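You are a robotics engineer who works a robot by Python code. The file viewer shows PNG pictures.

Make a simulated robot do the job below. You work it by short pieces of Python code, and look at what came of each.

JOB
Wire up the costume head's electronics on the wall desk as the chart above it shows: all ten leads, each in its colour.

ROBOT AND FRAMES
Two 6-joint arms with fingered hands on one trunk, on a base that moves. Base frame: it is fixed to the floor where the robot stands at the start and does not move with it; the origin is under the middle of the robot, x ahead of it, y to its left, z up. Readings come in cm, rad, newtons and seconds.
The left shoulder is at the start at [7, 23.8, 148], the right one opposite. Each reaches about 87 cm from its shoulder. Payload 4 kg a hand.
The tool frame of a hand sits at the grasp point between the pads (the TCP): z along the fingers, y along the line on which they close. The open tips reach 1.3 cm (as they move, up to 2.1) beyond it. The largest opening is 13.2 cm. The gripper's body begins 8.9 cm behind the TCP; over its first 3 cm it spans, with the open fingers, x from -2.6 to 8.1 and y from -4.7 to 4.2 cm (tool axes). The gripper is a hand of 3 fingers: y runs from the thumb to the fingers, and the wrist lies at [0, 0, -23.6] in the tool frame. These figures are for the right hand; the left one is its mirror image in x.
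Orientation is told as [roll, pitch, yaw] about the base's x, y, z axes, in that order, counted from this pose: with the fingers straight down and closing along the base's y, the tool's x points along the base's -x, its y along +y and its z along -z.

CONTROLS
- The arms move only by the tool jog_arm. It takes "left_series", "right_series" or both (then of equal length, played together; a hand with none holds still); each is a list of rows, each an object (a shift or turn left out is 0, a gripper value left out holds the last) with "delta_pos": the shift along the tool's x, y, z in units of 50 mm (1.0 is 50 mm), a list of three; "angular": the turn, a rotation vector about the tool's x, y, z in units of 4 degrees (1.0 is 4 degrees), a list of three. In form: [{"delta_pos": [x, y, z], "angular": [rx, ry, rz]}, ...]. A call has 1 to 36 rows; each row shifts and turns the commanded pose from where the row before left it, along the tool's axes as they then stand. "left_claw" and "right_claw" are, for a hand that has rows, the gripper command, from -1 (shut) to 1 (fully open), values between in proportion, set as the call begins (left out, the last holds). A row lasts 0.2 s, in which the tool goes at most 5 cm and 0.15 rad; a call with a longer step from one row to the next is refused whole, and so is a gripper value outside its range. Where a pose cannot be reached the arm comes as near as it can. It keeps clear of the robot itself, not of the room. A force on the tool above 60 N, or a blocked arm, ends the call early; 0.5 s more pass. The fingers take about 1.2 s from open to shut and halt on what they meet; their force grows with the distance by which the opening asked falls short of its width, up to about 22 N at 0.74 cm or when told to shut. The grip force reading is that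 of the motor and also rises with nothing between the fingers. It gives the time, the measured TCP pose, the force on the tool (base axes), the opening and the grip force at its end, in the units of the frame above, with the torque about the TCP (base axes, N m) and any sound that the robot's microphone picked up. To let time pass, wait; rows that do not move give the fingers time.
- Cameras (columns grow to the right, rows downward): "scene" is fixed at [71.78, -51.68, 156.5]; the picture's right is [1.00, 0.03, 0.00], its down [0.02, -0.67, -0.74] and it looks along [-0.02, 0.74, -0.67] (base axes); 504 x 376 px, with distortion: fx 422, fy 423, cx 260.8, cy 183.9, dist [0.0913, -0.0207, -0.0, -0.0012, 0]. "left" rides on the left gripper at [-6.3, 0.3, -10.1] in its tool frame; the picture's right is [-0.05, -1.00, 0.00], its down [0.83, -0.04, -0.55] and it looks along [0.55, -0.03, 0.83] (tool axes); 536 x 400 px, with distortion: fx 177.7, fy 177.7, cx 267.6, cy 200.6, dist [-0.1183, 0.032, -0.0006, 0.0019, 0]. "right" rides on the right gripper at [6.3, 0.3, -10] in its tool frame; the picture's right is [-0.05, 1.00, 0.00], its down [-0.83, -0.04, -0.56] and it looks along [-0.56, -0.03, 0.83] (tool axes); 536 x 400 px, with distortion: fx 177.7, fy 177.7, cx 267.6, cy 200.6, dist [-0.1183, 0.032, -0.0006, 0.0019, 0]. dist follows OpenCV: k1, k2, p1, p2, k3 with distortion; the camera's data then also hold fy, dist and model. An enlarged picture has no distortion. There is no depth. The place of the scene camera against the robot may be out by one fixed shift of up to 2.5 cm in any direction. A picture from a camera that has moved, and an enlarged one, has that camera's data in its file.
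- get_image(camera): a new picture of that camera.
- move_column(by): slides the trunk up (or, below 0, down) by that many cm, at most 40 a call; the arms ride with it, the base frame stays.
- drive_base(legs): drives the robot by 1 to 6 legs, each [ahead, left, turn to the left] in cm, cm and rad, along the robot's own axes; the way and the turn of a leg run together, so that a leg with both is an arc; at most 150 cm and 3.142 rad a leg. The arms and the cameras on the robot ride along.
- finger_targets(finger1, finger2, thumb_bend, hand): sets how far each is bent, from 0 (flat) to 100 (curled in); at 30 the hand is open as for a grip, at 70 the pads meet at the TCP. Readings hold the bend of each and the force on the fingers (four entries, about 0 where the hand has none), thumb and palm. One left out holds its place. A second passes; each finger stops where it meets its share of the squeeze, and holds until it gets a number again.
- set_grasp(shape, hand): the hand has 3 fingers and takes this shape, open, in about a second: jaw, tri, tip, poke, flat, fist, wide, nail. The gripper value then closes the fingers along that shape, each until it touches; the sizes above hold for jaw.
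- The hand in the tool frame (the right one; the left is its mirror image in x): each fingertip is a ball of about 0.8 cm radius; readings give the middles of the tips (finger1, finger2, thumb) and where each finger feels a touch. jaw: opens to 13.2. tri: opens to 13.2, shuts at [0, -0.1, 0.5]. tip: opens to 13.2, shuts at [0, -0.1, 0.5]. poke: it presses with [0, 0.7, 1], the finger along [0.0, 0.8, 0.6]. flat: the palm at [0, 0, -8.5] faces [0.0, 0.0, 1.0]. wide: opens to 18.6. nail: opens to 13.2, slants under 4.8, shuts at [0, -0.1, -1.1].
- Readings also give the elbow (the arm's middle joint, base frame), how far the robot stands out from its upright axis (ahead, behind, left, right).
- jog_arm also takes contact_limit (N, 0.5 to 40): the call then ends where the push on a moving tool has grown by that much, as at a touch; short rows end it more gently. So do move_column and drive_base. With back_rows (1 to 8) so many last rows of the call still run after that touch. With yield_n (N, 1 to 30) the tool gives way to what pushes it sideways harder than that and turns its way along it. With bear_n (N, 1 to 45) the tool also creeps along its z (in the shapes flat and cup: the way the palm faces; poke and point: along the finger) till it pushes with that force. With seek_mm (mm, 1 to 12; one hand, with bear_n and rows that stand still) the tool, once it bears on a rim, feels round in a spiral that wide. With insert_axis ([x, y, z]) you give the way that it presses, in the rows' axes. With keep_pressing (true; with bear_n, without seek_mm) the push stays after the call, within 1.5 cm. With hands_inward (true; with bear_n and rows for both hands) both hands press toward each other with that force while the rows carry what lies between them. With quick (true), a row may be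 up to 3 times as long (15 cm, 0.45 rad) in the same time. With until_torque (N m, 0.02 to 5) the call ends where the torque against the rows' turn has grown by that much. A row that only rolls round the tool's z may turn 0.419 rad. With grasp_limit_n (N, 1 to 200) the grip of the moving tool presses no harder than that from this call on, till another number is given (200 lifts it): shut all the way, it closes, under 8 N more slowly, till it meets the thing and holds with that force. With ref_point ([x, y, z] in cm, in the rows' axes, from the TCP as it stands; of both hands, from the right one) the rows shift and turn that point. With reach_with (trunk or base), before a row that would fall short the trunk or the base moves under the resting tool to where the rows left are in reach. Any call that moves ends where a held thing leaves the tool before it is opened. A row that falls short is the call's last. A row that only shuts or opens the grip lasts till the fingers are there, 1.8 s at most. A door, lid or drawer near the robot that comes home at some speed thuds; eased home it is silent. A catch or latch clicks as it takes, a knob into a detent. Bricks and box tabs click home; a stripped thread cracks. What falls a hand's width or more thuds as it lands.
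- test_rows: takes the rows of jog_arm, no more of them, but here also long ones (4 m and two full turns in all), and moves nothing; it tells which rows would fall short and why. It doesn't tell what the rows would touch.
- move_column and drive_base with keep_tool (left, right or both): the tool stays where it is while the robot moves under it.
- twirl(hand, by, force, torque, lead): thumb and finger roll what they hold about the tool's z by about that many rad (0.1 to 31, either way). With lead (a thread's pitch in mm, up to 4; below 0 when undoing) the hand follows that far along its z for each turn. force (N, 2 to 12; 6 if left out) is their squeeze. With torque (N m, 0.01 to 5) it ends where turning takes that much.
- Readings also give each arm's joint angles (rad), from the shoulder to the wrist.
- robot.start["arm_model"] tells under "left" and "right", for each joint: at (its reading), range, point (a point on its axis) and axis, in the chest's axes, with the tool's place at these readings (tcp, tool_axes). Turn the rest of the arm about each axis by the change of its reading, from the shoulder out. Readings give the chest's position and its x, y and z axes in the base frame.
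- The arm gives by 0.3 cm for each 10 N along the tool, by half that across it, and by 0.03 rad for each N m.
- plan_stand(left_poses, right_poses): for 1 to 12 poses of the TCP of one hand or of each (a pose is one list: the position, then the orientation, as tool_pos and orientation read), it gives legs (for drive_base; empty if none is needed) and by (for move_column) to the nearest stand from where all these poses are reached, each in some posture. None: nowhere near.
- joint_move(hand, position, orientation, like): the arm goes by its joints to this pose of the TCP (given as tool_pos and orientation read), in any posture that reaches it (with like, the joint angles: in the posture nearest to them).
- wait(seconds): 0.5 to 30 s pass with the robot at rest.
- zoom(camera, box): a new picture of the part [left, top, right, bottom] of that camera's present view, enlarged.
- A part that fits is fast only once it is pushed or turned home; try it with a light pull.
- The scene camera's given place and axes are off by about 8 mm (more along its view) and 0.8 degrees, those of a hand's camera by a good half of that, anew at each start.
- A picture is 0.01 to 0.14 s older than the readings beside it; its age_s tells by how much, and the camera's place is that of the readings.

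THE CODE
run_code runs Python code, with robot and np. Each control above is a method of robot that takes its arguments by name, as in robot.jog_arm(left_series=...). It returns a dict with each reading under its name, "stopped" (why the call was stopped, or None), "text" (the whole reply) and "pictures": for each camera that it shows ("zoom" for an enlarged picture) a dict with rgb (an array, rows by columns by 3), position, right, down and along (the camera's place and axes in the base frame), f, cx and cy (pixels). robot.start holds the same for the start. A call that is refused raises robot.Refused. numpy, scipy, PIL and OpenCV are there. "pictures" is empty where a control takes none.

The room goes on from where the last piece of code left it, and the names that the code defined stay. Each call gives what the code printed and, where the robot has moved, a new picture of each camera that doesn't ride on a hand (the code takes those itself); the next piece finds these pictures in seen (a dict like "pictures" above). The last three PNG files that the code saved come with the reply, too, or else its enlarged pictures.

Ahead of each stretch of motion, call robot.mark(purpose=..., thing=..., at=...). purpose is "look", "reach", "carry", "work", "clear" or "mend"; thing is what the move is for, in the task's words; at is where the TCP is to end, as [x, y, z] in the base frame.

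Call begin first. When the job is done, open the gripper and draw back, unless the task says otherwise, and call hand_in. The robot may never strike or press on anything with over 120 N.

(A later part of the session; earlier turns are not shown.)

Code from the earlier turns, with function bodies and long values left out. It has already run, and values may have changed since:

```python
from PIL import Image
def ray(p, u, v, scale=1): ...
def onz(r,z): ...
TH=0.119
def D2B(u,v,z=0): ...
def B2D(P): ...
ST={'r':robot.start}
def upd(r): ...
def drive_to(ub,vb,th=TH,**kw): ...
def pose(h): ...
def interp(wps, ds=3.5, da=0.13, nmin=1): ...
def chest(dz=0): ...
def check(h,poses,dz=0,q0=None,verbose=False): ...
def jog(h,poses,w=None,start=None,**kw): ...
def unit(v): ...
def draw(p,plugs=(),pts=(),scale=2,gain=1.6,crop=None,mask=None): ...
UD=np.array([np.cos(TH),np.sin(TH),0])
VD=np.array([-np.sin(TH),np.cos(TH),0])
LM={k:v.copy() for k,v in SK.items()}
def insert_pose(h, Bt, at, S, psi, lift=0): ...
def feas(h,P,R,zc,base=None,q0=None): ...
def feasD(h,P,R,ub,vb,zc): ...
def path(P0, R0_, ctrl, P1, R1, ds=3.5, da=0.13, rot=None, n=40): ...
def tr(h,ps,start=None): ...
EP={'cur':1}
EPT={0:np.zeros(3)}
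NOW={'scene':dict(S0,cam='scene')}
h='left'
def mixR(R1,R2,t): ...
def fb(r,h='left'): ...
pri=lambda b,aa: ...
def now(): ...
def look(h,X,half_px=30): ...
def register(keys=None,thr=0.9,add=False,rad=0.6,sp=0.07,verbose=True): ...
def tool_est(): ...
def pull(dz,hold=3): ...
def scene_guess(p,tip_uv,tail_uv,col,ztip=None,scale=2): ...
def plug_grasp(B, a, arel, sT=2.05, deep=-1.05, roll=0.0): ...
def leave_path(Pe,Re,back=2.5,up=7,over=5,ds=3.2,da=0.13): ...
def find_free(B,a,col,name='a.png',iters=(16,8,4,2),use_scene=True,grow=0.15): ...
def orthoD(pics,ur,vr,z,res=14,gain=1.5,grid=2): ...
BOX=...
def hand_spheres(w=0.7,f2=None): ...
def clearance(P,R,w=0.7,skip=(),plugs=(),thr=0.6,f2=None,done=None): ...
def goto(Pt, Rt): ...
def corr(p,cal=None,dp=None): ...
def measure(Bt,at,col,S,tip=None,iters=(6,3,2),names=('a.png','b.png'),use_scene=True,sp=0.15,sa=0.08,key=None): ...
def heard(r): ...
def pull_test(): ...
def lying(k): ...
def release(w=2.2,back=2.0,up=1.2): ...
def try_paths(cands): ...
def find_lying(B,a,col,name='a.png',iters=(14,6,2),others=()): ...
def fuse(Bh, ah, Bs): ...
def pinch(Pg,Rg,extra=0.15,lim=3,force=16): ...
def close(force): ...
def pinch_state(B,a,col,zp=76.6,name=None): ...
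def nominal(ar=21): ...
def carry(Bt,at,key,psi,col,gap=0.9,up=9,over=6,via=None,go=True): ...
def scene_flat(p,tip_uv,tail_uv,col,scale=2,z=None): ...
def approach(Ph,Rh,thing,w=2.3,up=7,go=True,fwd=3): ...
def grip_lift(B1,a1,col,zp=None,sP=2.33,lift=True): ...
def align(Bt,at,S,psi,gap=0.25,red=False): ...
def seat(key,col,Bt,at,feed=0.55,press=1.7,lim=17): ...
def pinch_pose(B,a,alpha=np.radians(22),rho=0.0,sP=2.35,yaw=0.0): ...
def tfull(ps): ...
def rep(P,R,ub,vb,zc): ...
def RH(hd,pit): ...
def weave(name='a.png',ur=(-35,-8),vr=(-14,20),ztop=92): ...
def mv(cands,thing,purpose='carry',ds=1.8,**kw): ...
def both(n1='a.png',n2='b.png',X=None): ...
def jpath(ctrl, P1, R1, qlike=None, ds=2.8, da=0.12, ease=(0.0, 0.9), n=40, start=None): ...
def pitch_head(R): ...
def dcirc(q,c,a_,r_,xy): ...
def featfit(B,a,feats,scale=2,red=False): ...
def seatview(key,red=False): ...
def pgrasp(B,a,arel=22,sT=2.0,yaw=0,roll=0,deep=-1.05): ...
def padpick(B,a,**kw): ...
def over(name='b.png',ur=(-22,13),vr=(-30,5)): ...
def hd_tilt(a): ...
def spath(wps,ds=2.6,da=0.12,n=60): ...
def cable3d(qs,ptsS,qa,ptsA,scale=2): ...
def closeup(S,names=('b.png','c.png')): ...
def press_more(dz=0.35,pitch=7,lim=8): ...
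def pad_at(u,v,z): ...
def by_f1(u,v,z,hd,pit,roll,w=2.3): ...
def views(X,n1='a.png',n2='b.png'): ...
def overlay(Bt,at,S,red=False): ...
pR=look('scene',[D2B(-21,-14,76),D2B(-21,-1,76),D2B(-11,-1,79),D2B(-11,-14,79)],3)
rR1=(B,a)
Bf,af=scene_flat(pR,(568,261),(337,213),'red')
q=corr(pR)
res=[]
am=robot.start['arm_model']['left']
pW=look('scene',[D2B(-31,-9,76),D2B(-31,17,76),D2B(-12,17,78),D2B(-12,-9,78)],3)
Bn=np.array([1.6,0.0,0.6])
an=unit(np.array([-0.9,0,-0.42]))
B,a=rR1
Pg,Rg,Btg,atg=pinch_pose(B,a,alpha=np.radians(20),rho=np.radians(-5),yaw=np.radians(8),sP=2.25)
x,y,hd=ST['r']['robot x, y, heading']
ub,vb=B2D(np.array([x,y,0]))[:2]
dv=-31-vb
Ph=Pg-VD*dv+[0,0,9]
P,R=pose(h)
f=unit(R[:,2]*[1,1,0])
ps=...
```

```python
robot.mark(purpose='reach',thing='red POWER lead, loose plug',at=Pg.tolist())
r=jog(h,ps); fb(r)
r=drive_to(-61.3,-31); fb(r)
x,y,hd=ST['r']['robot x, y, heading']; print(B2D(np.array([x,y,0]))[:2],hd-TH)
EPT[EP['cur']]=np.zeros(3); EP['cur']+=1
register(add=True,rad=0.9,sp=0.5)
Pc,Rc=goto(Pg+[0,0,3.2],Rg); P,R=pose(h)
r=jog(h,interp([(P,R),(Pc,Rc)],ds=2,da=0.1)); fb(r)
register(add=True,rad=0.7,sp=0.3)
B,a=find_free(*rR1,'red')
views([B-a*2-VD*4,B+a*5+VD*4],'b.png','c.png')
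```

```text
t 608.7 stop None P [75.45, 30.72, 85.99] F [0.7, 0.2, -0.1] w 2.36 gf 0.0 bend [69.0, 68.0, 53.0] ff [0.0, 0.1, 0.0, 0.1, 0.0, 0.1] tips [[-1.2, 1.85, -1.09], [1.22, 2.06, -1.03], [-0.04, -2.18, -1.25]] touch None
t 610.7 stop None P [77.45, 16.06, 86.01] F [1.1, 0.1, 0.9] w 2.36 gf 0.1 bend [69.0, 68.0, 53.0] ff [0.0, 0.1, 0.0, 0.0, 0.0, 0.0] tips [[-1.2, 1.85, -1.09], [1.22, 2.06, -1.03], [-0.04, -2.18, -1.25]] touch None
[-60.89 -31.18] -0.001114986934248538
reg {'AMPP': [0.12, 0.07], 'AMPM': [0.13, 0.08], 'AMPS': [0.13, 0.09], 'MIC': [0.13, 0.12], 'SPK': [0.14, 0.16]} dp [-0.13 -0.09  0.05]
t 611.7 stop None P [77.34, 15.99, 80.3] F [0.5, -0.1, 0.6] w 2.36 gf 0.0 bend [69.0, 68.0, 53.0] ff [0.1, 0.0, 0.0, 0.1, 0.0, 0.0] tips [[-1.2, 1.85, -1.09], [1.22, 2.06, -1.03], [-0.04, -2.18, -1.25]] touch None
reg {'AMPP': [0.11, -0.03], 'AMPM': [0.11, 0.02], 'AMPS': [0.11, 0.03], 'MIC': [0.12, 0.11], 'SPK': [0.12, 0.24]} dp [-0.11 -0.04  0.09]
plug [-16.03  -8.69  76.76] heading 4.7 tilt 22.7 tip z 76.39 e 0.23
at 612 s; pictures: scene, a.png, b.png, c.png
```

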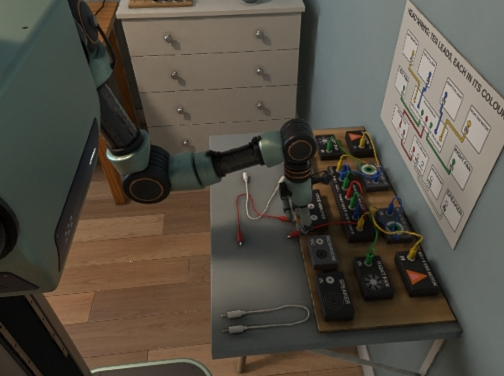

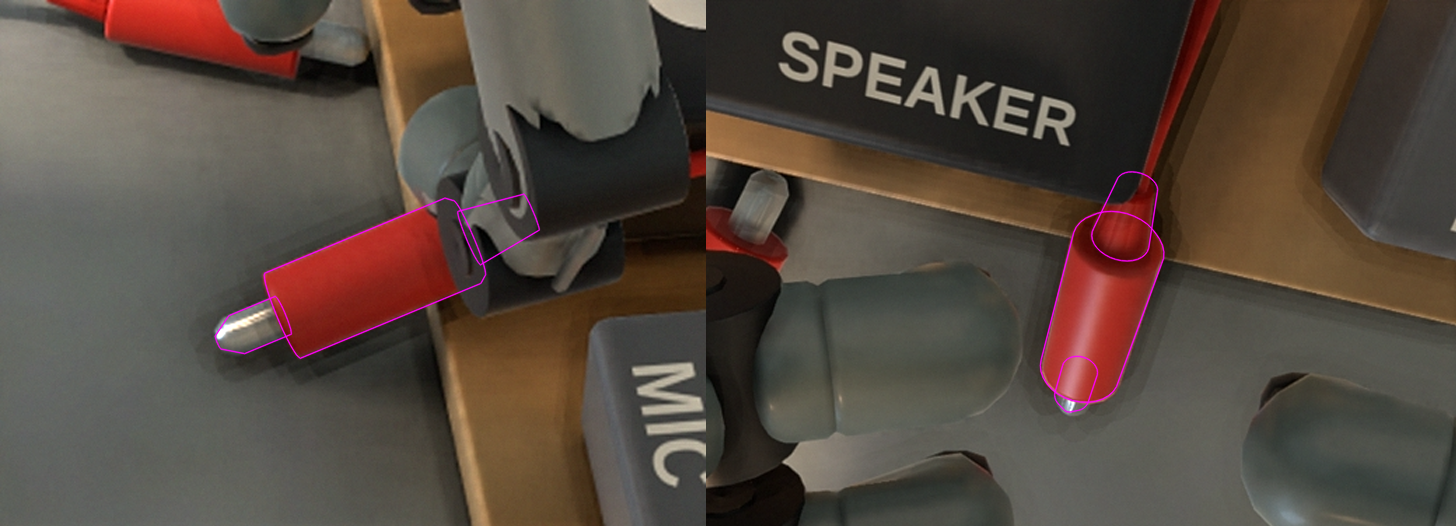

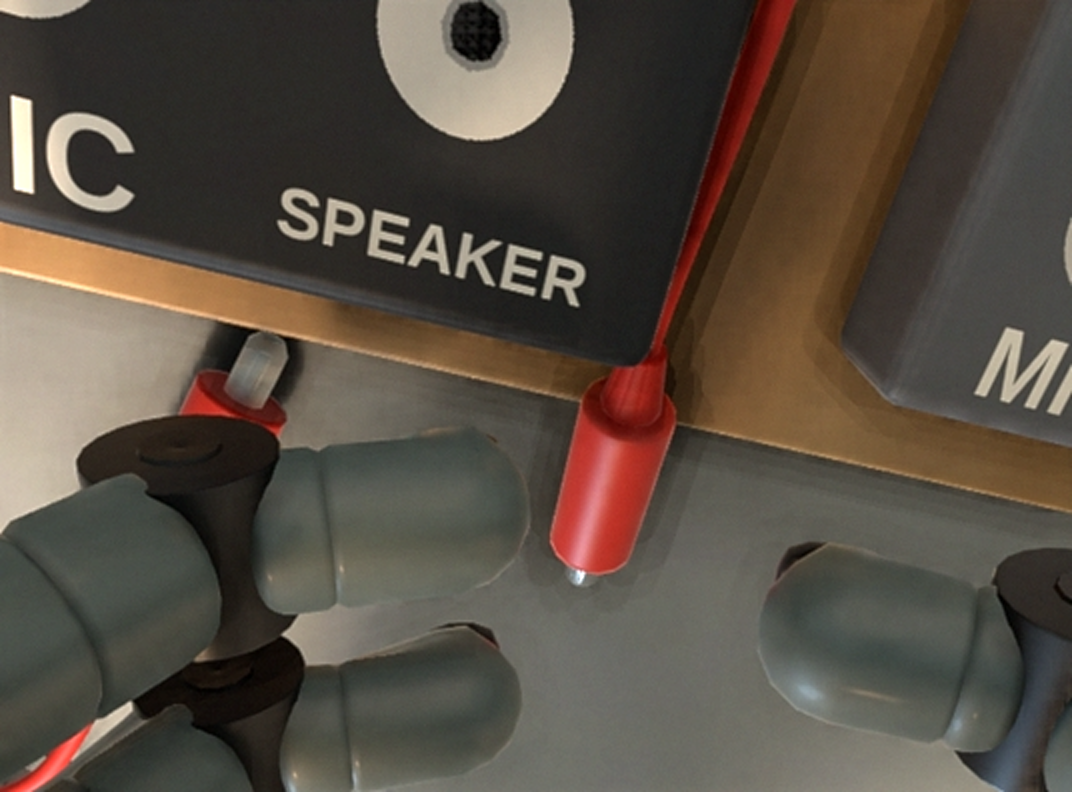

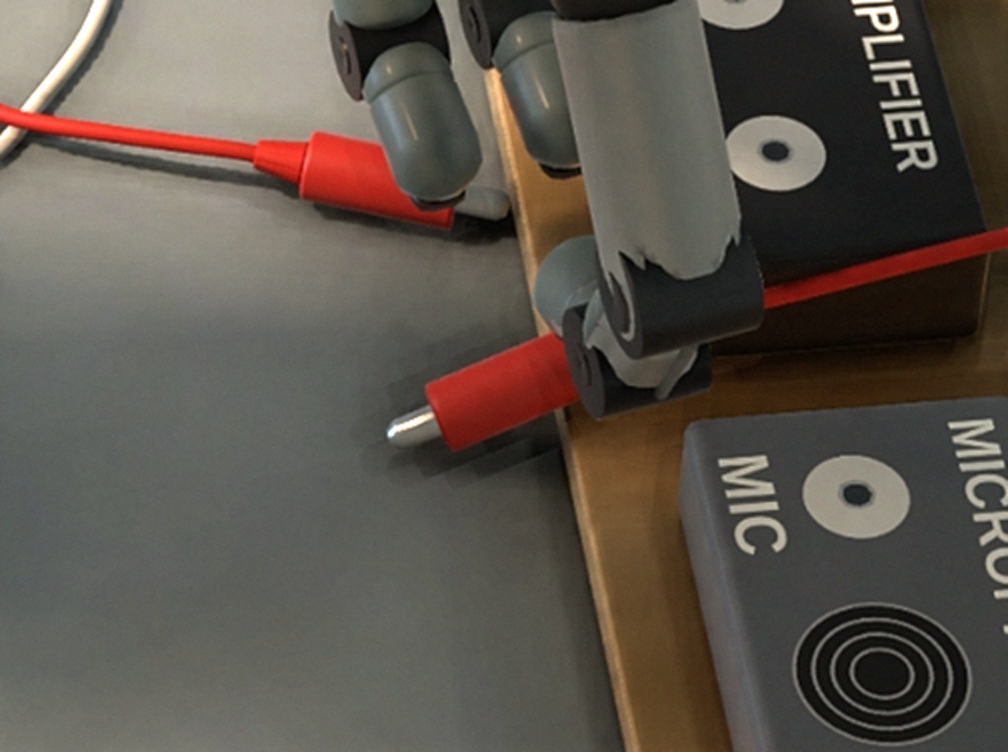

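```python
qa,qs=views([B-a*2-VD*4,B+a*5+VD*4],'b.png','c.png')
for nm,uv,z in [('amp corner',(648,366),79.55),('amp edge',(300,290),79.55),('amp edge',(20,227),79.55),('mic top corner',(893,403),79.15),('mic edge',(1060,446),79.15),('board',(700,430),76.85),('board',(100,293),76.85)]:
    print(nm,B2D(onz(ray(qa,*uv,2),z)))
BOX['amp']=(-12.6,-6.8,-8.05,3.8,79.6); BOX['MIC']=(-12.35,-7.1,-19.2,-11.25,79.2)
res=[]
for al in (18,20,22):
  for yaw in (4,8,10,12):
    for rho in (-10,-7,-5,0,5):
        Pg,Rg,_,_=pinch_pose(B,a,alpha=np.radians(al),rho=np.radians(rho),yaw=np.radians(yaw),sP=2.3); Pg=Pg-[0,0,0.25]
        c=clearance(Pg,Rg,2.3,thr=2,plugs=[('rf',(Bf,af))]); c2=clearance(Pg,Rg,0.7,thr=2,plugs=[('rf',(Bf,af))])
        m={k:min(c.get(k,9),c2.get(k,9)) for k in set(c)|set(c2)}
        res.append((min(m.values()),al,yaw,rho,m))
res.sort(key=lambda x:-x[0])
for x in res[:8]: print(x)
for x in [x for x in res if x[1]==22][:3]: print(x)
```

```text
amp corner [-12.51  -8.15  79.55]
amp edge [-12.58  -4.56  79.55]
amp edge [-12.61  -2.01  79.55]
mic top corner [-12.39 -11.13  79.15]
mic edge [-12.42 -13.37  79.15]
board [-14.    -9.74  76.85]
board [-13.99  -1.9   76.85]
(0.29, 18, 12, -7, {'board': 0.37, 'desk': 1.06, 'MIC': 0.31, 'amp': 0.29, 'prf': 0.4})
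(0.26, 18, 10, -5, {'board': 0.44, 'desk': 1.11, 'MIC': 0.38, 'amp': 0.26, 'prf': 0.56})
(0.26, 20, 12, -7, {'board': 0.35, 'desk': 1.13, 'MIC': 0.27, 'amp': 0.26, 'prf': 0.4})
(0.25, 18, 10, -7, {'board': 0.37, 'desk': 1.06, 'MIC': 0.45, 'amp': 0.25, 'prf': 0.46})
(0.25, 18, 12, -10, {'board': 0.27, 'desk': 0.96, 'MIC': 0.42, 'amp': 0.28, 'prf': 0.25})
(0.25, 20, 12, -10, {'board': 0.25, 'desk': 1.02, 'MIC': 0.38, 'amp': 0.25, 'prf': 0.27})
(0.24, 18, 8, 0, {'board': 0.52, 'desk': 1.24, 'MIC': 0.36, 'amp': 0.24, 'prf': 0.89})
(0.24, 18, 12, -5, {'board': 0.44, 'desk': 1.11, 'MIC': 0.24, 'amp': 0.31, 'prf': 0.5})
(0.22, 22, 12, -10, {'board': 0.23, 'desk': 1.09, 'MIC': 0.34, 'amp': 0.22, 'prf': 0.28})
(0.22, 22, 12, -7, {'board': 0.33, 'desk': 1.19, 'MIC': 0.22, 'amp': 0.24, 'prf': 0.4})
(0.2, 22, 10, -5, {'board': 0.39, 'desk': 1.26, 'MIC': 0.29, 'amp': 0.2, 'prf': 0.57})
at 612 s; pictures: b.png, c.png
```

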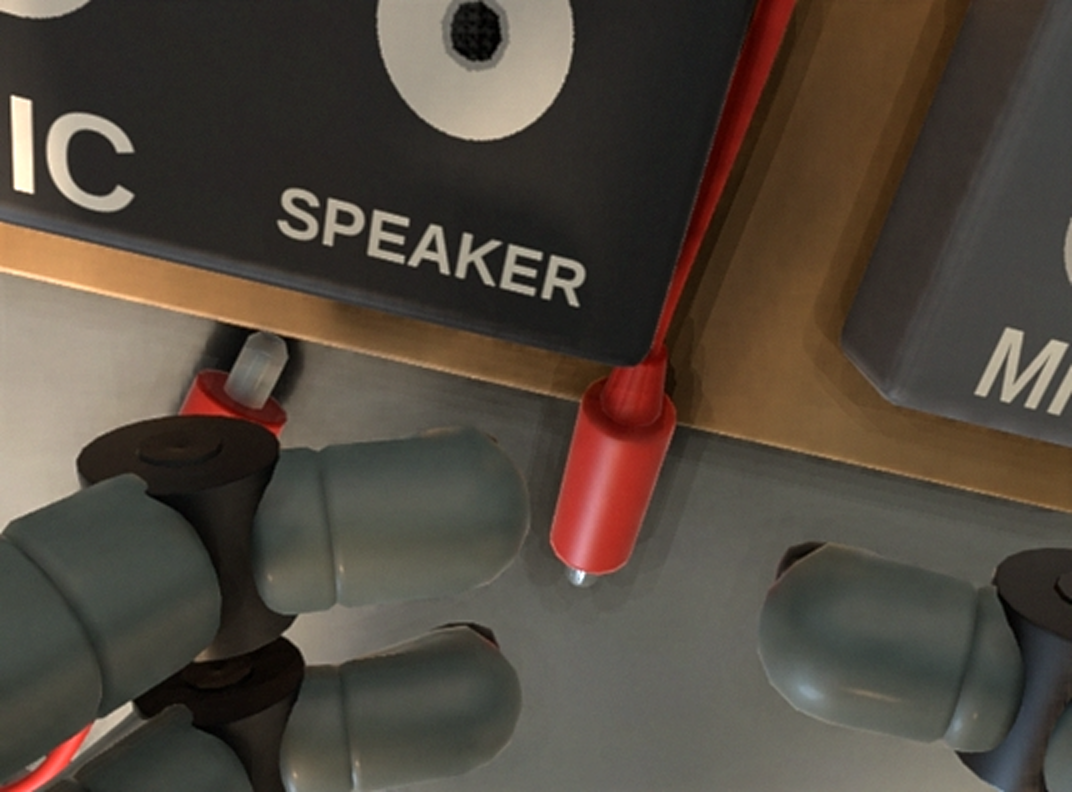

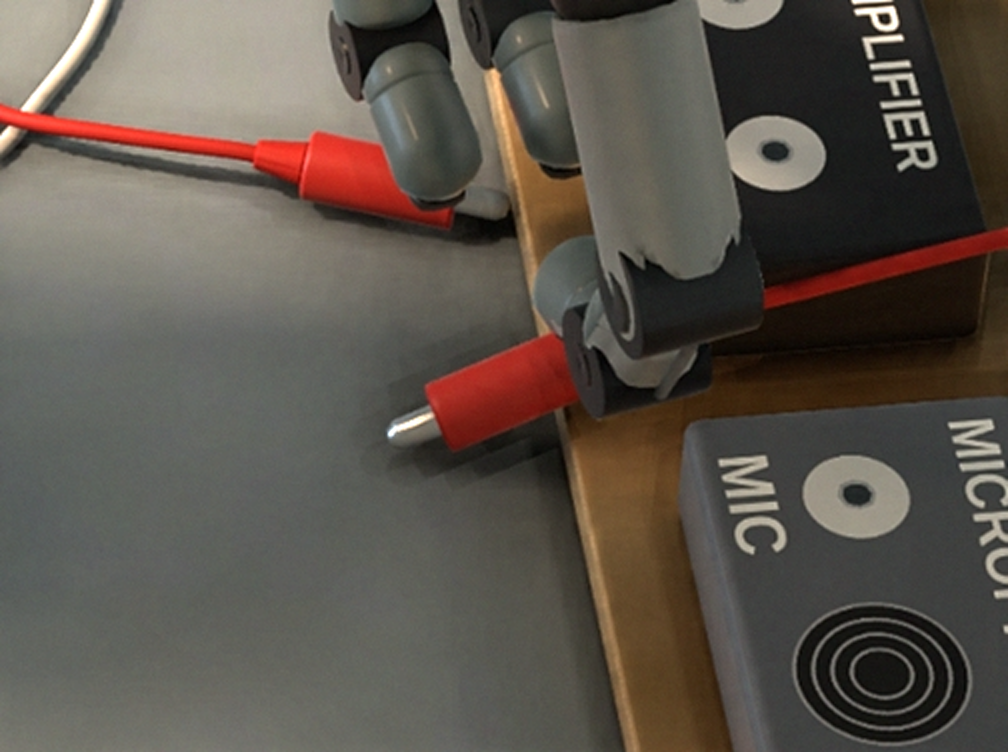

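```python
rR1=(B,a)
Pg,Rg,Btg,atg=pinch_pose(B,a,alpha=np.radians(20),rho=np.radians(-5),yaw=np.radians(9),sP=2.28)
print(clearance(Pg-[0,0,0.55],Rg,2.3))
r=pinch(Pg,Rg,extra=0.6,lim=2.5)
B2,a2=find_free(B,a,'red',iters=(8,4,2))
P,R=tool_est(); print('tool',R.T@(B2-P),R.T@a2,clearance(P,R,2.3))
```

```text
{'amp': 0.39, 'MIC': 0.42, 'board': 0.11}
t 615.2 stop None P [77.43, 15.79, 76.64] F [0.0, 0.8, 1.7] w 2.36 gf 0.0 bend [69.0, 68.0, 53.0] ff [2.3, 0.1, 0.1, 0.0, 0.0, 0.0] tips [[-1.2, 1.85, -1.09], [1.22, 2.06, -1.03], [-0.04, -2.18, -1.25]] touch [[-1.1, 1.96, -0.38], None, None]
pose err [ 0.03 -0.04 -0.62]
plug [-16.04  -8.69  76.76] heading 4.8 tilt 23.2 tip z 76.39 e 0.27
tool [ 1.6   0.17 -0.16] [-0.93 -0.14 -0.34] {'amp': 0.31, 'MIC': 0.37, 'board': 0.05}
at 615 s; pictures: scene, a.png
```

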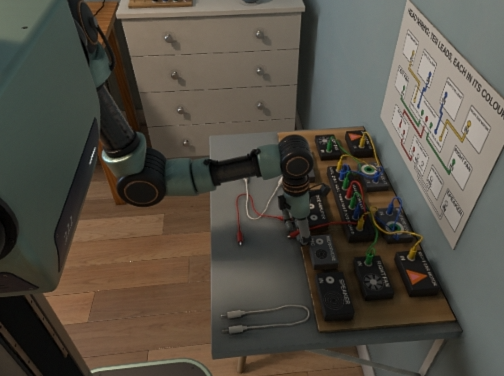

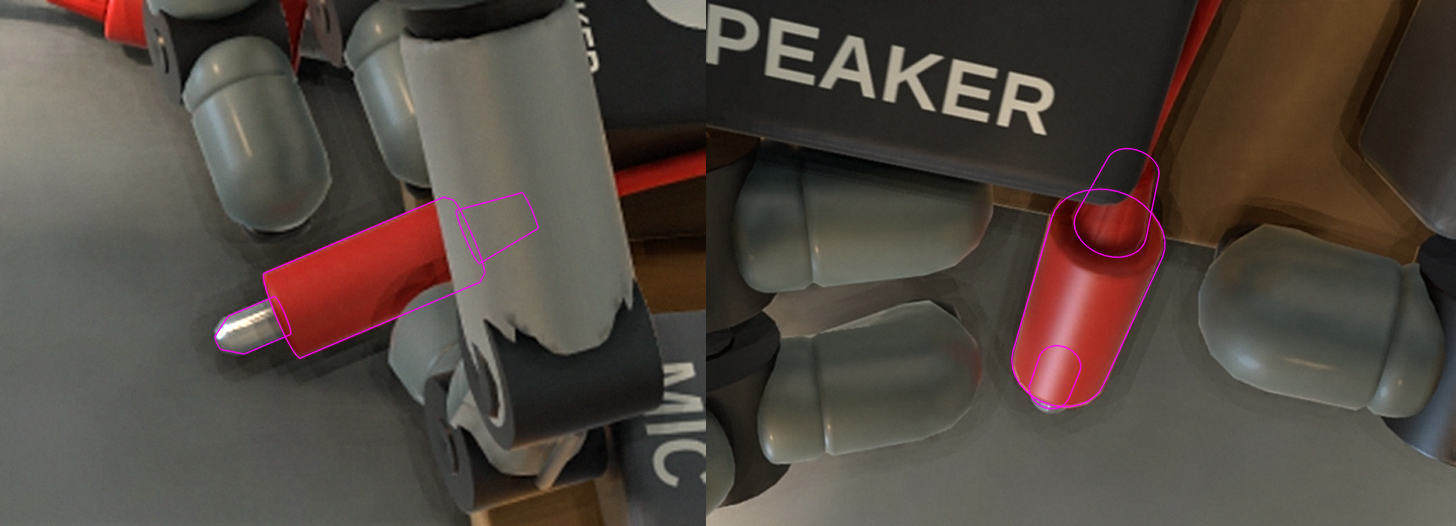

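```python
P,R=pose(h); Pn=P+[0,0,0.1]
r=jog(h,[(Pn,R)]*4,w=0,grasp_limit_n=14); fb(r)
P,R=pose(h); r=jog(h,[(P+[0,0,z]-VD*v-UD*u,R) for z,v,u in ((0.3,0,0),(0.9,0.05,0),(1.7,0.1,0),(2.7,0.15,0),(3.8,0.2,0))],contact_limit=6); fb(r)
P,R=tool_est(); Bt=np.array([1.6,0.1,-0.1]); at=unit(np.array([-0.93,-0.1,-0.36]))
B2,a2=find_free(P+R@Bt,R@at,'red',iters=(10,5,2))
P,R=tool_est(); Bt,at=R.T@(B2-P),R.T@a2; print('tool',Bt,at)
over('b.png',ur=(-22,10),vr=(-16,20))
```

```text
t 616.5 stop None P [77.48, 15.74, 76.67] F [-0.25, 0.05, 0.96] w 0.76 gf 14.0 bend [74.0, 74.0, 57.0] ff [2.5, 3.4, 0.0, 0.1, 5.9, 0.0] tips [[-1.15, 1.02, -1.27], [1.18, 1.02, -1.13], [-0.01, -1.38, -1.23]] touch [[-0.82, 0.45, -1.11], [1.01, 0.53, -0.51], [0.05, -0.67, -0.92]]
t 618.7 stop None P [77.3, 15.6, 80.54] F [-0.5, -0.4, -0.6] w 0.54 gf 9.7 bend [74.0, 74.0, 89.0] ff [4.2, 4.3, 0.0, 0.0, 8.4, 0.0] tips [[-1.23, 0.9, -1.08], [1.18, 1.02, -1.13], [-0.03, -1.24, -1.22]] touch [[-0.82, 0.45, -0.98], [0.81, 0.59, -0.42], [0.14, -0.72, -0.77]]
plug [-16.05  -9.36  80.64] heading 15.2 tilt 21.8 tip z 80.29 e 0.17
tool [ 1.68 -0.22 -0.06] [-0.94  0.03 -0.33]
at 619 s; pictures: scene, a.png, b.png
```

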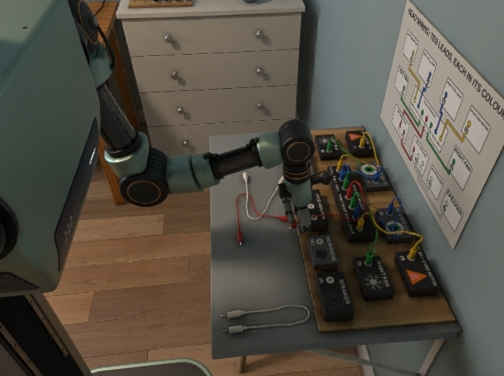

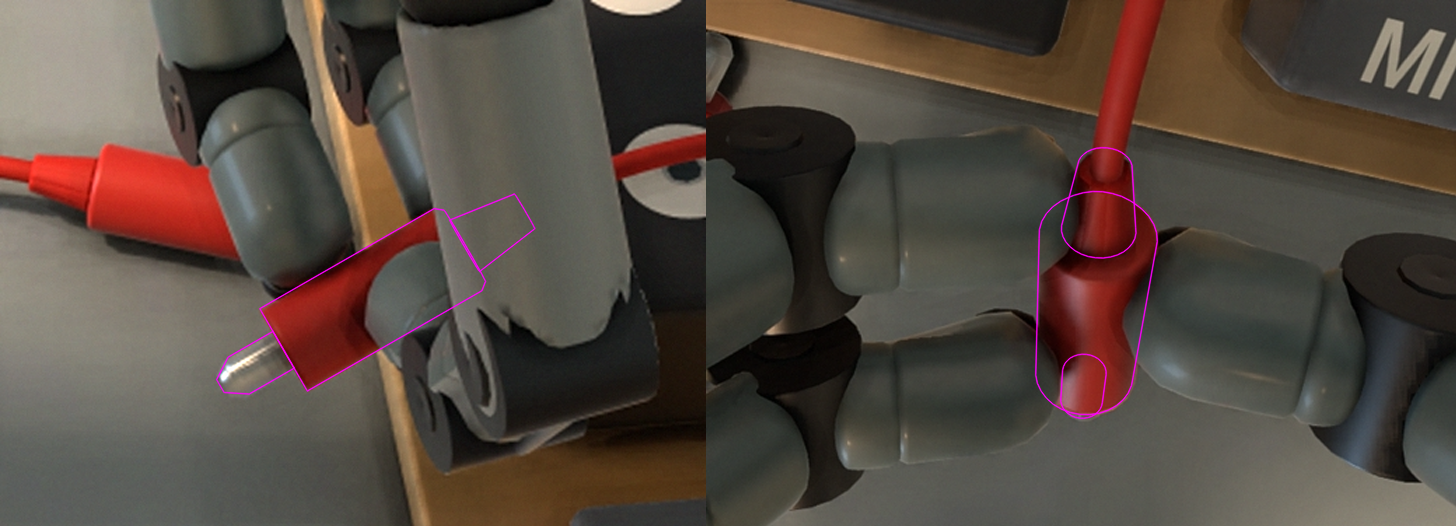

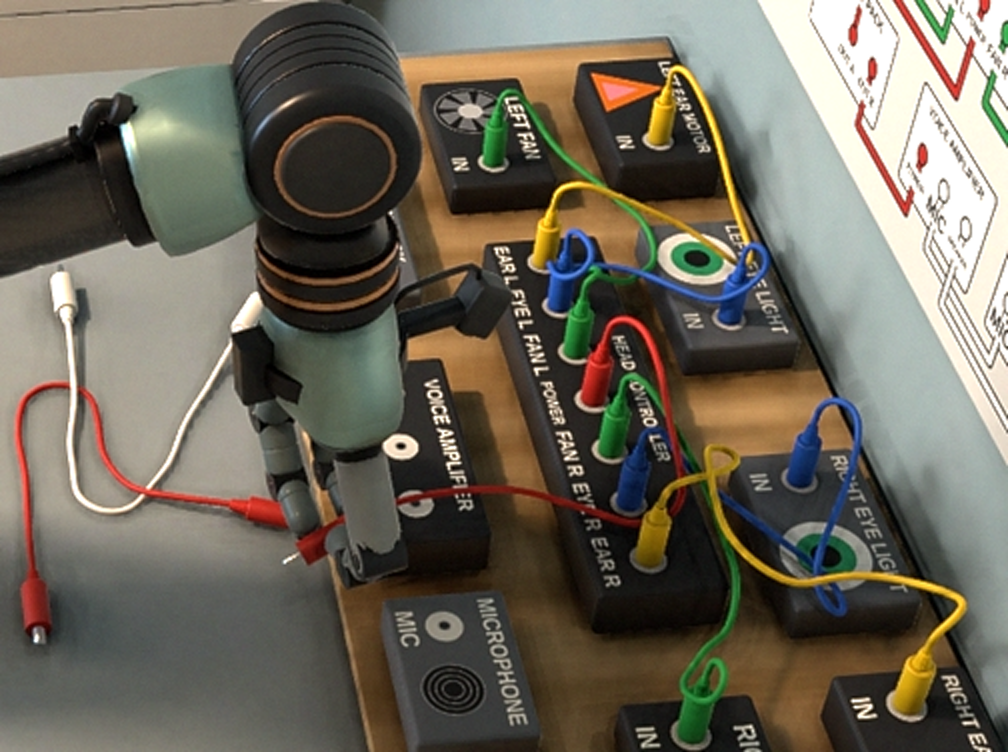

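```python
q=corr(pW)
W=[(333,198),(340,260),(343,330),(337,400),(340,460),(352,495),(378,514),(410,519),(445,507),(475,478),(510,425),(530,370),(570,305),(615,232)]
Rr=[(272,617),(266,550),(262,480),(252,410),(252,355),(268,322),(300,305),(335,305),(365,320),(382,360),(388,410),(410,455),(450,482),(520,494),(605,505)]
for nm,L in (('white',W),('red',Rr)):
    X=np.array([onz(ray(q,*p,2),76.15) for p in L]); print(nm,np.linalg.norm(np.diff(X,axis=0),axis=1).sum())
P,R=pose(h); print(pitch_head(R))
for psi in (0,10,15,20):
    Pi,Ri=insert_pose(h,Bt,at,LM['OUTA'],TH+np.radians(psi)); print(psi,pitch_head(Ri),clearance(Pi,Ri,0.6,thr=1),feas(h,Pi,Ri,chest()[0][2]))
```

```text
white 29.33078117519797
red 27.943919625808118
(85, 12)
0 (19, -1) {'bat': 0.02} (array([-0.32,  0.65,  0.  ,  1.46, -0.08,  0.1 ,  2.27]), np.float64(3.7034542025387914e-14), np.float64(0.7297005811417523))
10 (19, 9) {'bat': 0.02} (array([-0.32,  0.57,  0.  ,  1.53,  2.05,  0.15,  0.13]), np.float64(2.6633624017945674e-14), np.float64(0.8152220960974912))
15 (19, 14) {'bat': 0.02} (array([-0.32,  0.53,  0.  ,  1.56,  2.19,  0.24, -0.03]), np.float64(3.4455060704828866e-11), np.float64(0.675202688774295))
20 (19, 19) {'bat': 0.02} (array([-0.3 ,  0.48,  0.  ,  1.57,  2.22,  0.34, -0.1 ]), np.float64(4.0455705041632856e-14), np.float64(0.6374277642507566))
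at 619 s; pictures: none, as the robot has not moved
```

```python
zc=chest()[0][2]
for psi in (0,10,15,20,25):
  for dz in (0,-2):
    Pi,Ri=insert_pose(h,Bt,at,LM['OUTA'],TH+np.radians(psi)); print(psi,dz,feas(h,Pi,Ri,zc+dz,q0=[-0.3,0.5,0,1.5,-0.7,-0.4,2.5]))
psi=TH+np.radians(18)
Pi,Ri=insert_pose(h,Bt,at,LM['OUTA'],psi,lift=0.95+1.0)
P,R=pose(h)
wps=[(D2B(-13.5,-8.8,90),RH(12,80)),(D2B(-13,-7,99.5),RH(12,62)),(D2B(-12.5,1,101.5),RH(14,48)),(D2B(-12,9,97),RH(16,36)),(D2B(-11,14.3,90),None),(Pi,Ri)]
ps=spath(wps,ds=2.8); print(len(ps),tr(h,ps),check(h,ps))
Tt=Bt+at*3.62; print([round(np.linalg.norm(p+r_@Tt-LM['POW']-[0,0,3.6]),1) for p,r_ in ps])
check(h,ps,verbose=True)
```

```text
0 0 (array([-0.32,  0.65,  0.  ,  1.46, -0.08,  0.1 ,  2.27]), np.float64(1.8067847520621315e-14), np.float64(0.7297005811417536))
0 -2 (array([-0.36,  0.71,  0.  ,  1.54,  0.31,  0.05,  1.94]), np.float64(2.165324022061984e-14), np.float64(0.7934353466248183))
10 0 (array([-0.32,  0.58,  0.  ,  1.55, -0.82, -0.16,  3.  ]), np.float64(0.5055772931099993), np.float64(1.566613505588066e-11))
10 -2 (array([-0.35,  0.62,  0.  ,  1.62, -0.78, -0.2 ,  3.  ]), np.float64(0.1762747468319421), np.float64(1.3677214028007256e-08))
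15 0 (array([-0.31,  0.53,  0.  ,  1.57, -0.85, -0.26,  3.  ]), np.float64(0.3321421284613725), np.float64(3.65418806325124e-11))
15 -2 (array([-0.34,  0.57,  0.  ,  1.63, -0.8 , -0.29,  2.99]), np.float64(5.908630850893814e-09), np.float64(0.011459080999919546))
20 0 (array([-0.3 ,  0.48,  0.  ,  1.58, -0.87, -0.35,  3.  ]), np.float64(0.18184816197191545), np.float64(5.328182339781051e-12))
20 -2 (array([-0.33,  0.52,  0.  ,  1.65, -0.79, -0.39,  2.95]), np.float64(2.681823632175999e-10), np.float64(0.04940834705752062))
25 0 (array([-0.28,  0.42,  0.  ,  1.59, -0.9 , -0.43,  3.  ]), np.float64(0.06671918594069244), np.float64(2.2147794709326263e-10))
25 -2 (array([-0.3 ,  0.46,  0.  ,  1.66, -0.81, -0.48,  2.93]), np.float64(3.3208245636978654e-08), np.float64(0.06880355027106377))
20 every row is in reach (np.float64(0.0), np.float64(0.01), np.float64(0.27), array([-0.33,  0.54,  0.  ,  1.64, -0.79, -0.35,  2.97]))
[np.float64(15.2), np.float64(15.4), np.float64(16.2), np.float64(17.5), np.float64(19.1), np.float64(20.9), np.float64(22.4), np.float64(23.3), np.float64(23.6), np.float64(23.6), np.float64(23.3), np.float64(22.9), np.float64(22.3), np.float64(21.6), np.float64(21.1), np.float64(20.7), np.float64(20.2), np.float64(19.6), np.float64(18.9), np.float64(18.5)]
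[77.6  15.65 83.2 ] [ 0.15 -0.    0.    1.81  0.04 -1.86  1.79] 0.0 0.14
[77.87 15.68 85.85] [ 0.16 -0.03  0.    1.88 -0.02 -1.92  1.78] 0.0 0.09
[78.11 15.69 88.51] [ 0.18 -0.06  0.    1.94 -0.09 -1.97  1.75] 0.0 0.04
[78.29 15.65 91.18] [ 0.19 -0.09  0.    2.02 -0.15 -2.    1.72] 0.0 0.01
[78.43 15.69 93.85] [ 0.18 -0.13  0.    2.11 -0.2  -2.    1.68] 0.0 0.01
[78.51 16.03 96.49] [ 0.18 -0.15  0.    2.19 -0.24 -1.99  1.64] 0.0 0.02
[78.51 17.07 98.93] [ 0.17 -0.13  0.    2.27 -0.23 -1.97  1.63] 0.0 0.03
[ 78.42  19.09 100.64] [ 0.15 -0.02  0.    2.33 -0.14 -1.95  1.7 ] 0.0 0.06
[ 78.27  21.61 101.46] [ 0.11  0.16  0.    2.37  0.   -1.88  1.84] 0.0 0.13
[ 78.1   24.27 101.62] [ 0.04  0.37  0.    2.39  0.15 -1.75  2.01] 0.0 0.12
[ 77.92  26.89 101.18] [-0.06  0.6   0.    2.39  0.24 -1.57  2.19] 0.0 0.12
[ 77.76  29.34 100.14] [-0.18  0.8   0.    2.37  0.26 -1.37  2.36] 0.0 0.14
[77.62 31.56 98.67] [-0.29  0.93  0.    2.33  0.21 -1.19  2.52] 0.0 0.18
[77.54 33.59 96.93] [-0.39  0.99  0.    2.28  0.1  -1.04  2.64] 0.0 0.24
[77.52 35.48 95.04] [-0.44  0.98  0.    2.2  -0.01 -0.92  2.7 ] 0.0 0.3
[77.59 37.17 92.98] [-0.46  0.92  0.    2.12 -0.11 -0.81  2.72] 0.0 0.28
[77.79 38.57 90.71] [-0.46  0.83  0.    2.02 -0.23 -0.69  2.72] 0.0 0.28
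[78.17 39.54 88.25] [-0.43  0.73  0.    1.91 -0.36 -0.57  2.73] 0.0 0.27
[78.67 40.16 85.7 ] [-0.38  0.62  0.    1.78 -0.53 -0.45  2.79] 0.0 0.21
[79.22 40.6  83.13] [-0.33  0.54  0.    1.64 -0.79 -0.35  2.97] 0.0 0.04
at 619 s; pictures: scene
```

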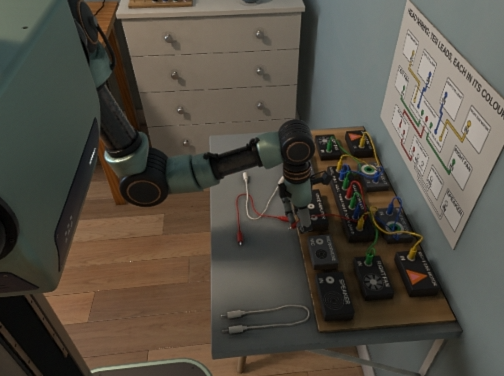

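```python
print(B2D(pose('right')[0]))
robot.mark(purpose='carry',thing='red POWER lead, plug to battery OUT A',at=(Pi-[0,0,1.95]).tolist())
r=jog(h,ps[:11],left_claw=-1,grasp_limit_n=200); fb(r)
pz=look('scene',[D2B(-16,-14,76),D2B(-16,18,100),D2B(8,-14,80),D2B(8,18,95),D2B(-16,-4,104)],3); Image.fromarray(draw(corr(pz),gain=2,scale=2)).save('a.png')
Image.fromarray(draw(corr(now()),gain=1.5,scale=2)).save('b.png')
```

```text
[-51.2  -68.37  64.25]
t 621.5 stop None P [78.12, 26.89, 101.09] F [0.0, 0.5, -0.3] w 0.45 gf 14.9 bend [74.0, 74.0, 89.0] ff [6.0, 6.8, 0.0, 0.0, 12.9, 0.0] tips [[-1.16, 0.85, -1.14], [1.18, 1.02, -1.13], [-0.03, -1.24, -1.22]] touch [[-0.81, 0.32, -1.01], [0.85, 0.5, -0.36], [0.19, -0.71, -0.71]]
at 621 s; pictures: scene, a.png, b.png
```

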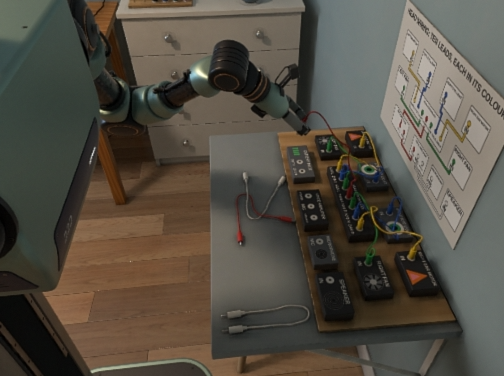

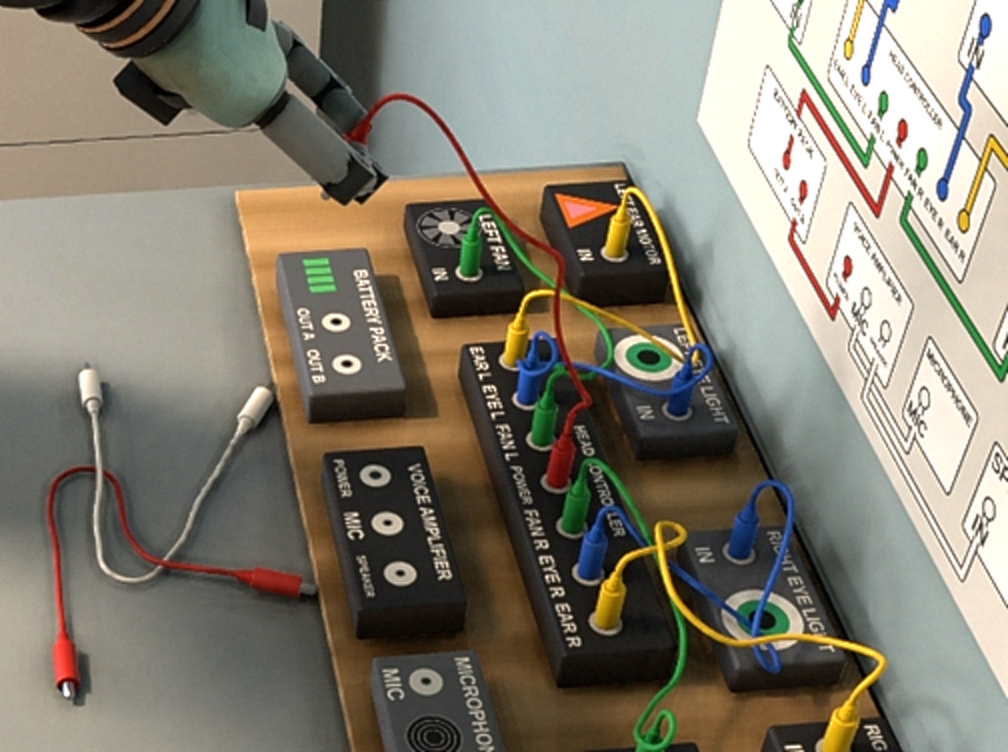

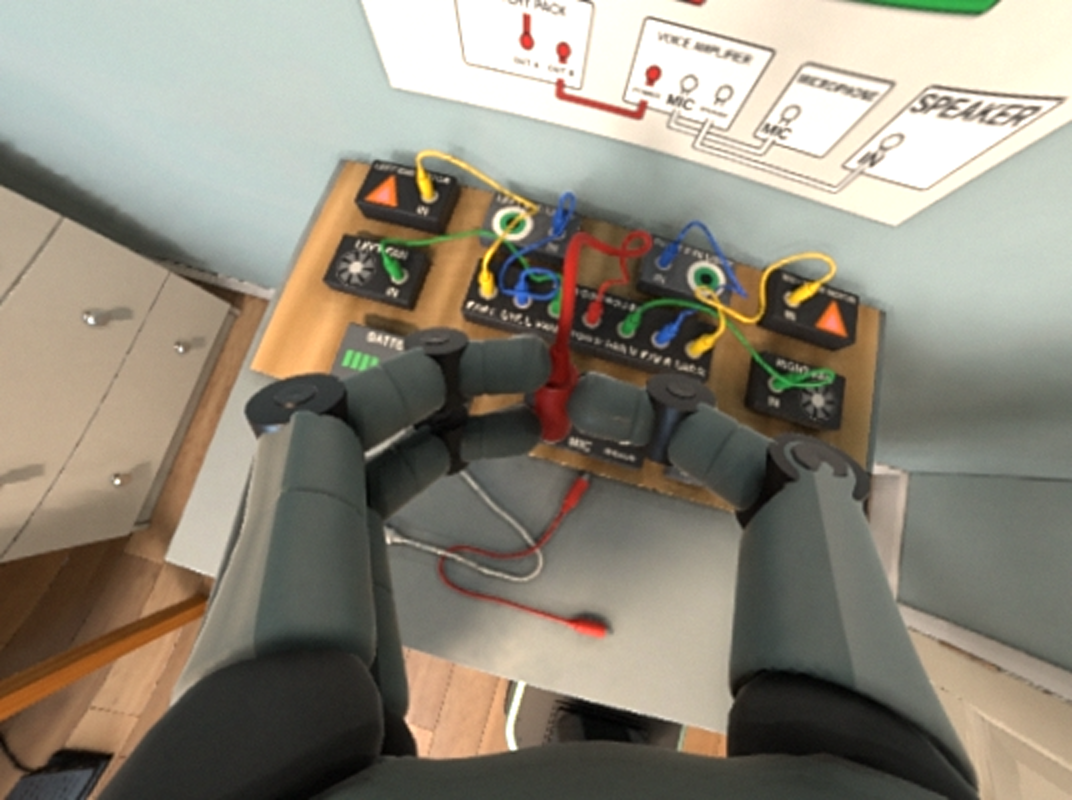

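```python
wps=[(D2B(-12,10,97.5),RH(16,35)),(D2B(-11,14.3,91.5),None),(Pi+[0,0,3.5],Ri)]
ps=spath(wps,ds=2.8); print(len(ps),tr(h,ps),check(h,ps))
r=jog(h,ps); fb(r)
r=upd(robot.move_column(by=-3.3)); fb(r); print(chest()[0],r['left_joint angles'])
register(add=True,sp=0.25)
Bt,at=measure(Bt,at,'red',LM['OUTA'],iters=(12,6,3,2),sp=0.3,sa=0.15)
closeup(LM['OUTA'])
```

```text
8 every row is in reach (np.float64(0.0), np.float64(0.125), np.float64(0.21), array([-0.37,  0.62,  0.  ,  1.77, -0.63, -0.44,  2.88]))
t 623.6 stop None P [78.92, 40.51, 86.56] F [-0.4, 0.2, 0.3] w 0.39 gf 15.2 bend [75.0, 74.0, 58.0] ff [7.0, 8.4, 0.0, 0.0, 14.8, 0.0] tips [[-1.16, 0.85, -1.14], [1.23, 1.02, -1.0], [-0.03, -1.24, -1.22]] touch [[-0.83, 0.37, -0.88], [0.91, 0.4, -0.43], [0.34, -0.69, -0.63]]
t 624.7 stop None P [78.87, 40.64, 83.36] F [-0.1, 0.4, 0.5] w 0.39 gf 15.0 bend [75.0, 74.0, 58.0] ff [6.8, 8.4, 0.1, 0.1, 14.8, 0.0] tips [[-1.16, 0.85, -1.14], [1.23, 1.02, -1.0], [-0.03, -1.24, -1.22]] touch [[-0.78, 0.37, -0.9], [0.91, 0.51, -0.4], [0.24, -0.72, -0.59]]
[ 33.68 -12.5  125.45] [-0.394, 0.632, 0.0, 1.789, -0.634, -0.452, 2.901]
reg {'AMPP': [0.11, 0.08]} dp [-0.11 -0.08  0.  ]
pin tip - socket (u,v,z) [-0.36  0.08  1.2 ] axis [-0.02 -0.01  1.  ] e 0.12 tool [ 1.66 -0.21  0.04] [-0.93  0.02 -0.36]
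at 625 s; pictures: scene, a.png, b.png, c.png
```

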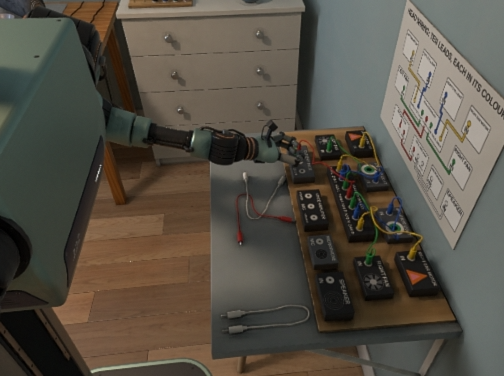

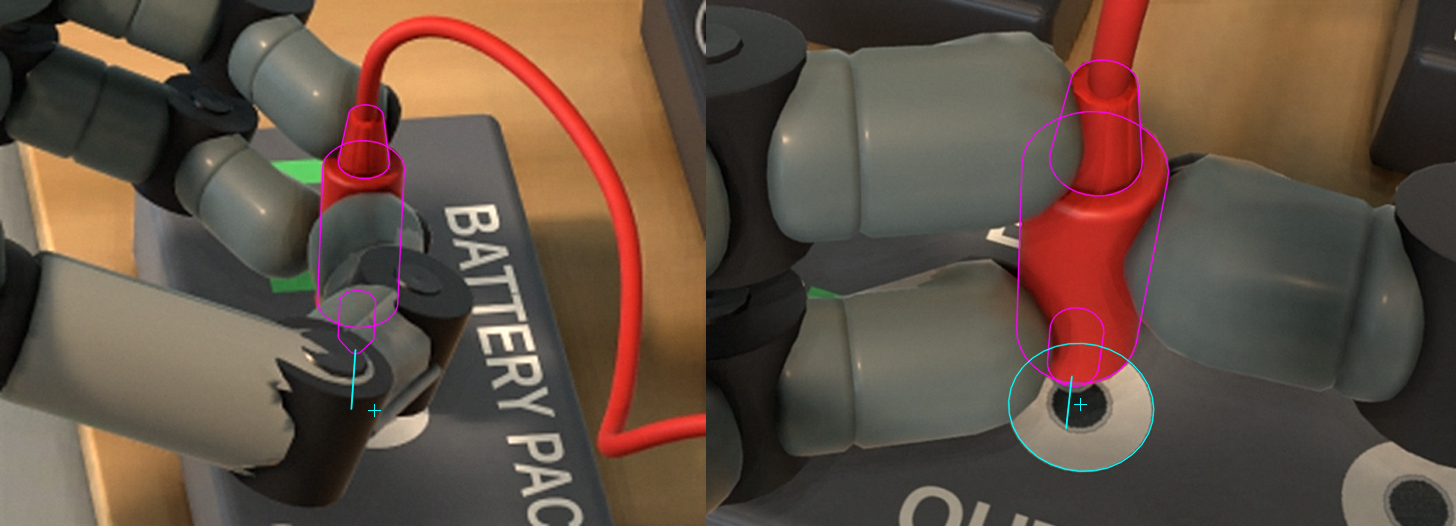

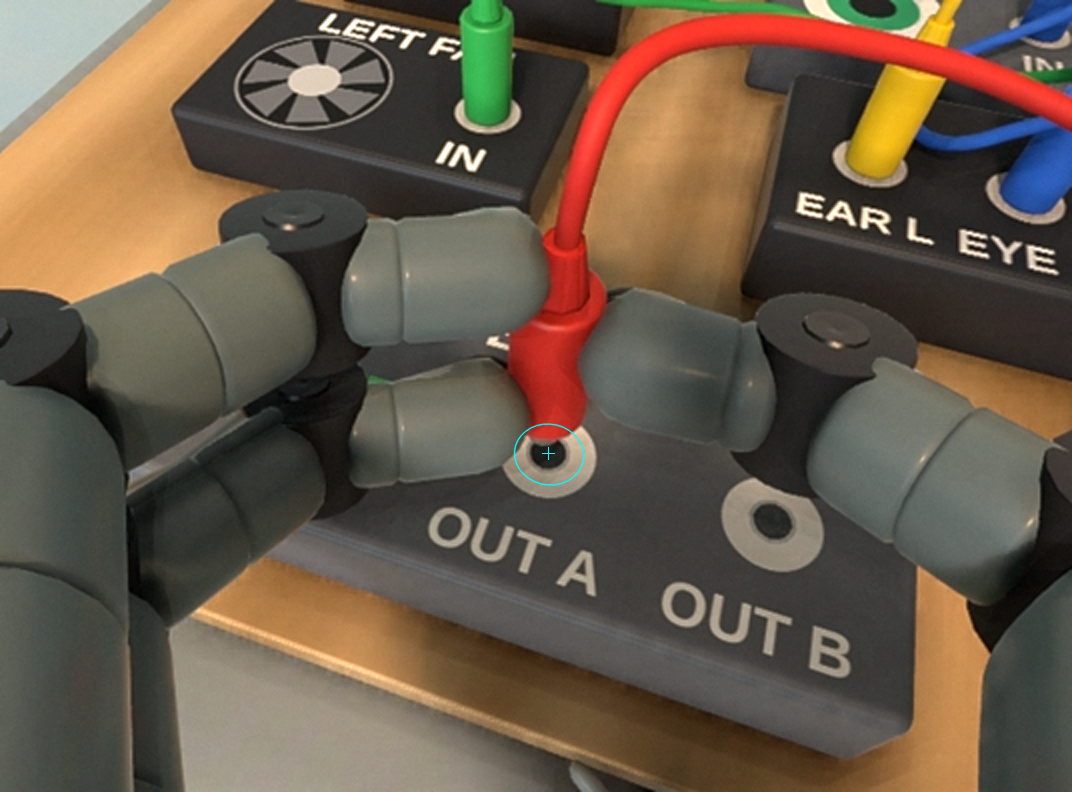

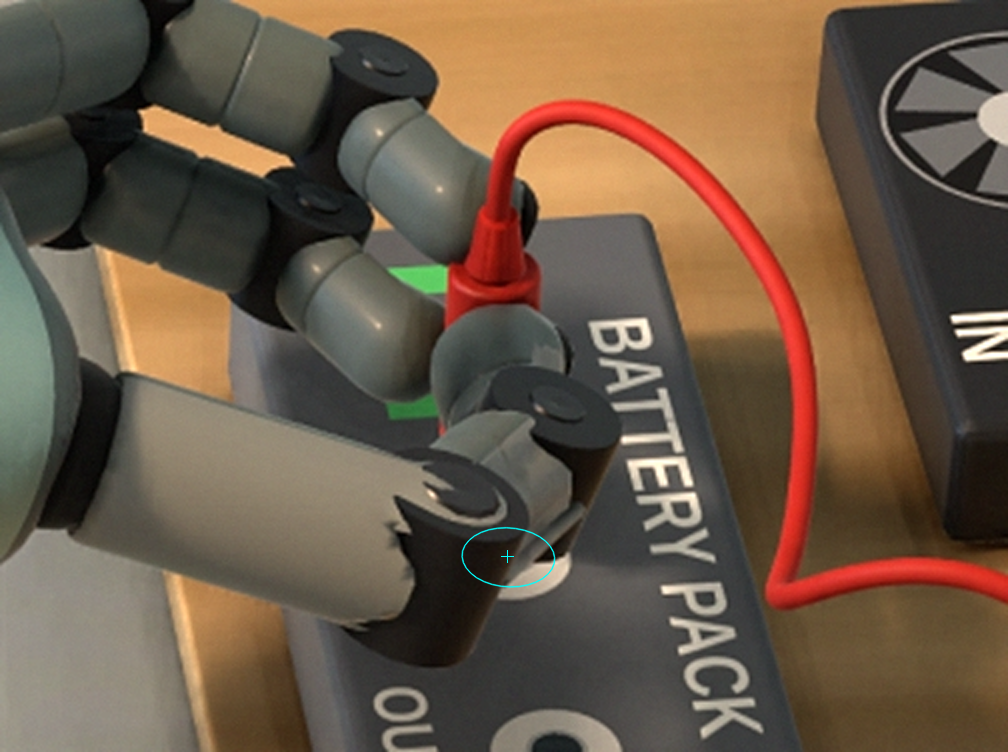

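```python
r=align(Bt,at,LM['OUTA']-NOW['dp']*0,psi,gap=0.3,red=True); fb(r)
register(add=False,sp=0.2)
Bt,at=measure(Bt,at,'red',LM['OUTA'],iters=(8,4,2),sp=0.2,sa=0.1)
```

```text
t 626.4 stop None P [79.3, 40.5, 82.31] F [0.5, -0.1, -0.5] w 0.39 gf 15.1 bend [75.0, 74.0, 58.0] ff [6.9, 8.4, 0.0, 0.0, 14.9, 0.0] tips [[-1.16, 0.85, -1.14], [1.23, 1.02, -1.0], [-0.03, -1.24, -1.22]] touch [[-0.82, 0.44, -0.86], [0.88, 0.56, -0.32], [0.35, -0.7, -0.65]]
reg {'AMPP': [-0.02, 0.01]} dp [0.01 0.   0.01]
pin tip - socket (u,v,z) [ 0.08 -0.08  0.26] axis [-0.01 -0.01  1.  ] e 0.12 tool [ 1.64 -0.21  0.01] [-0.93  0.02 -0.36]
at 626 s; pictures: scene, a.png
```

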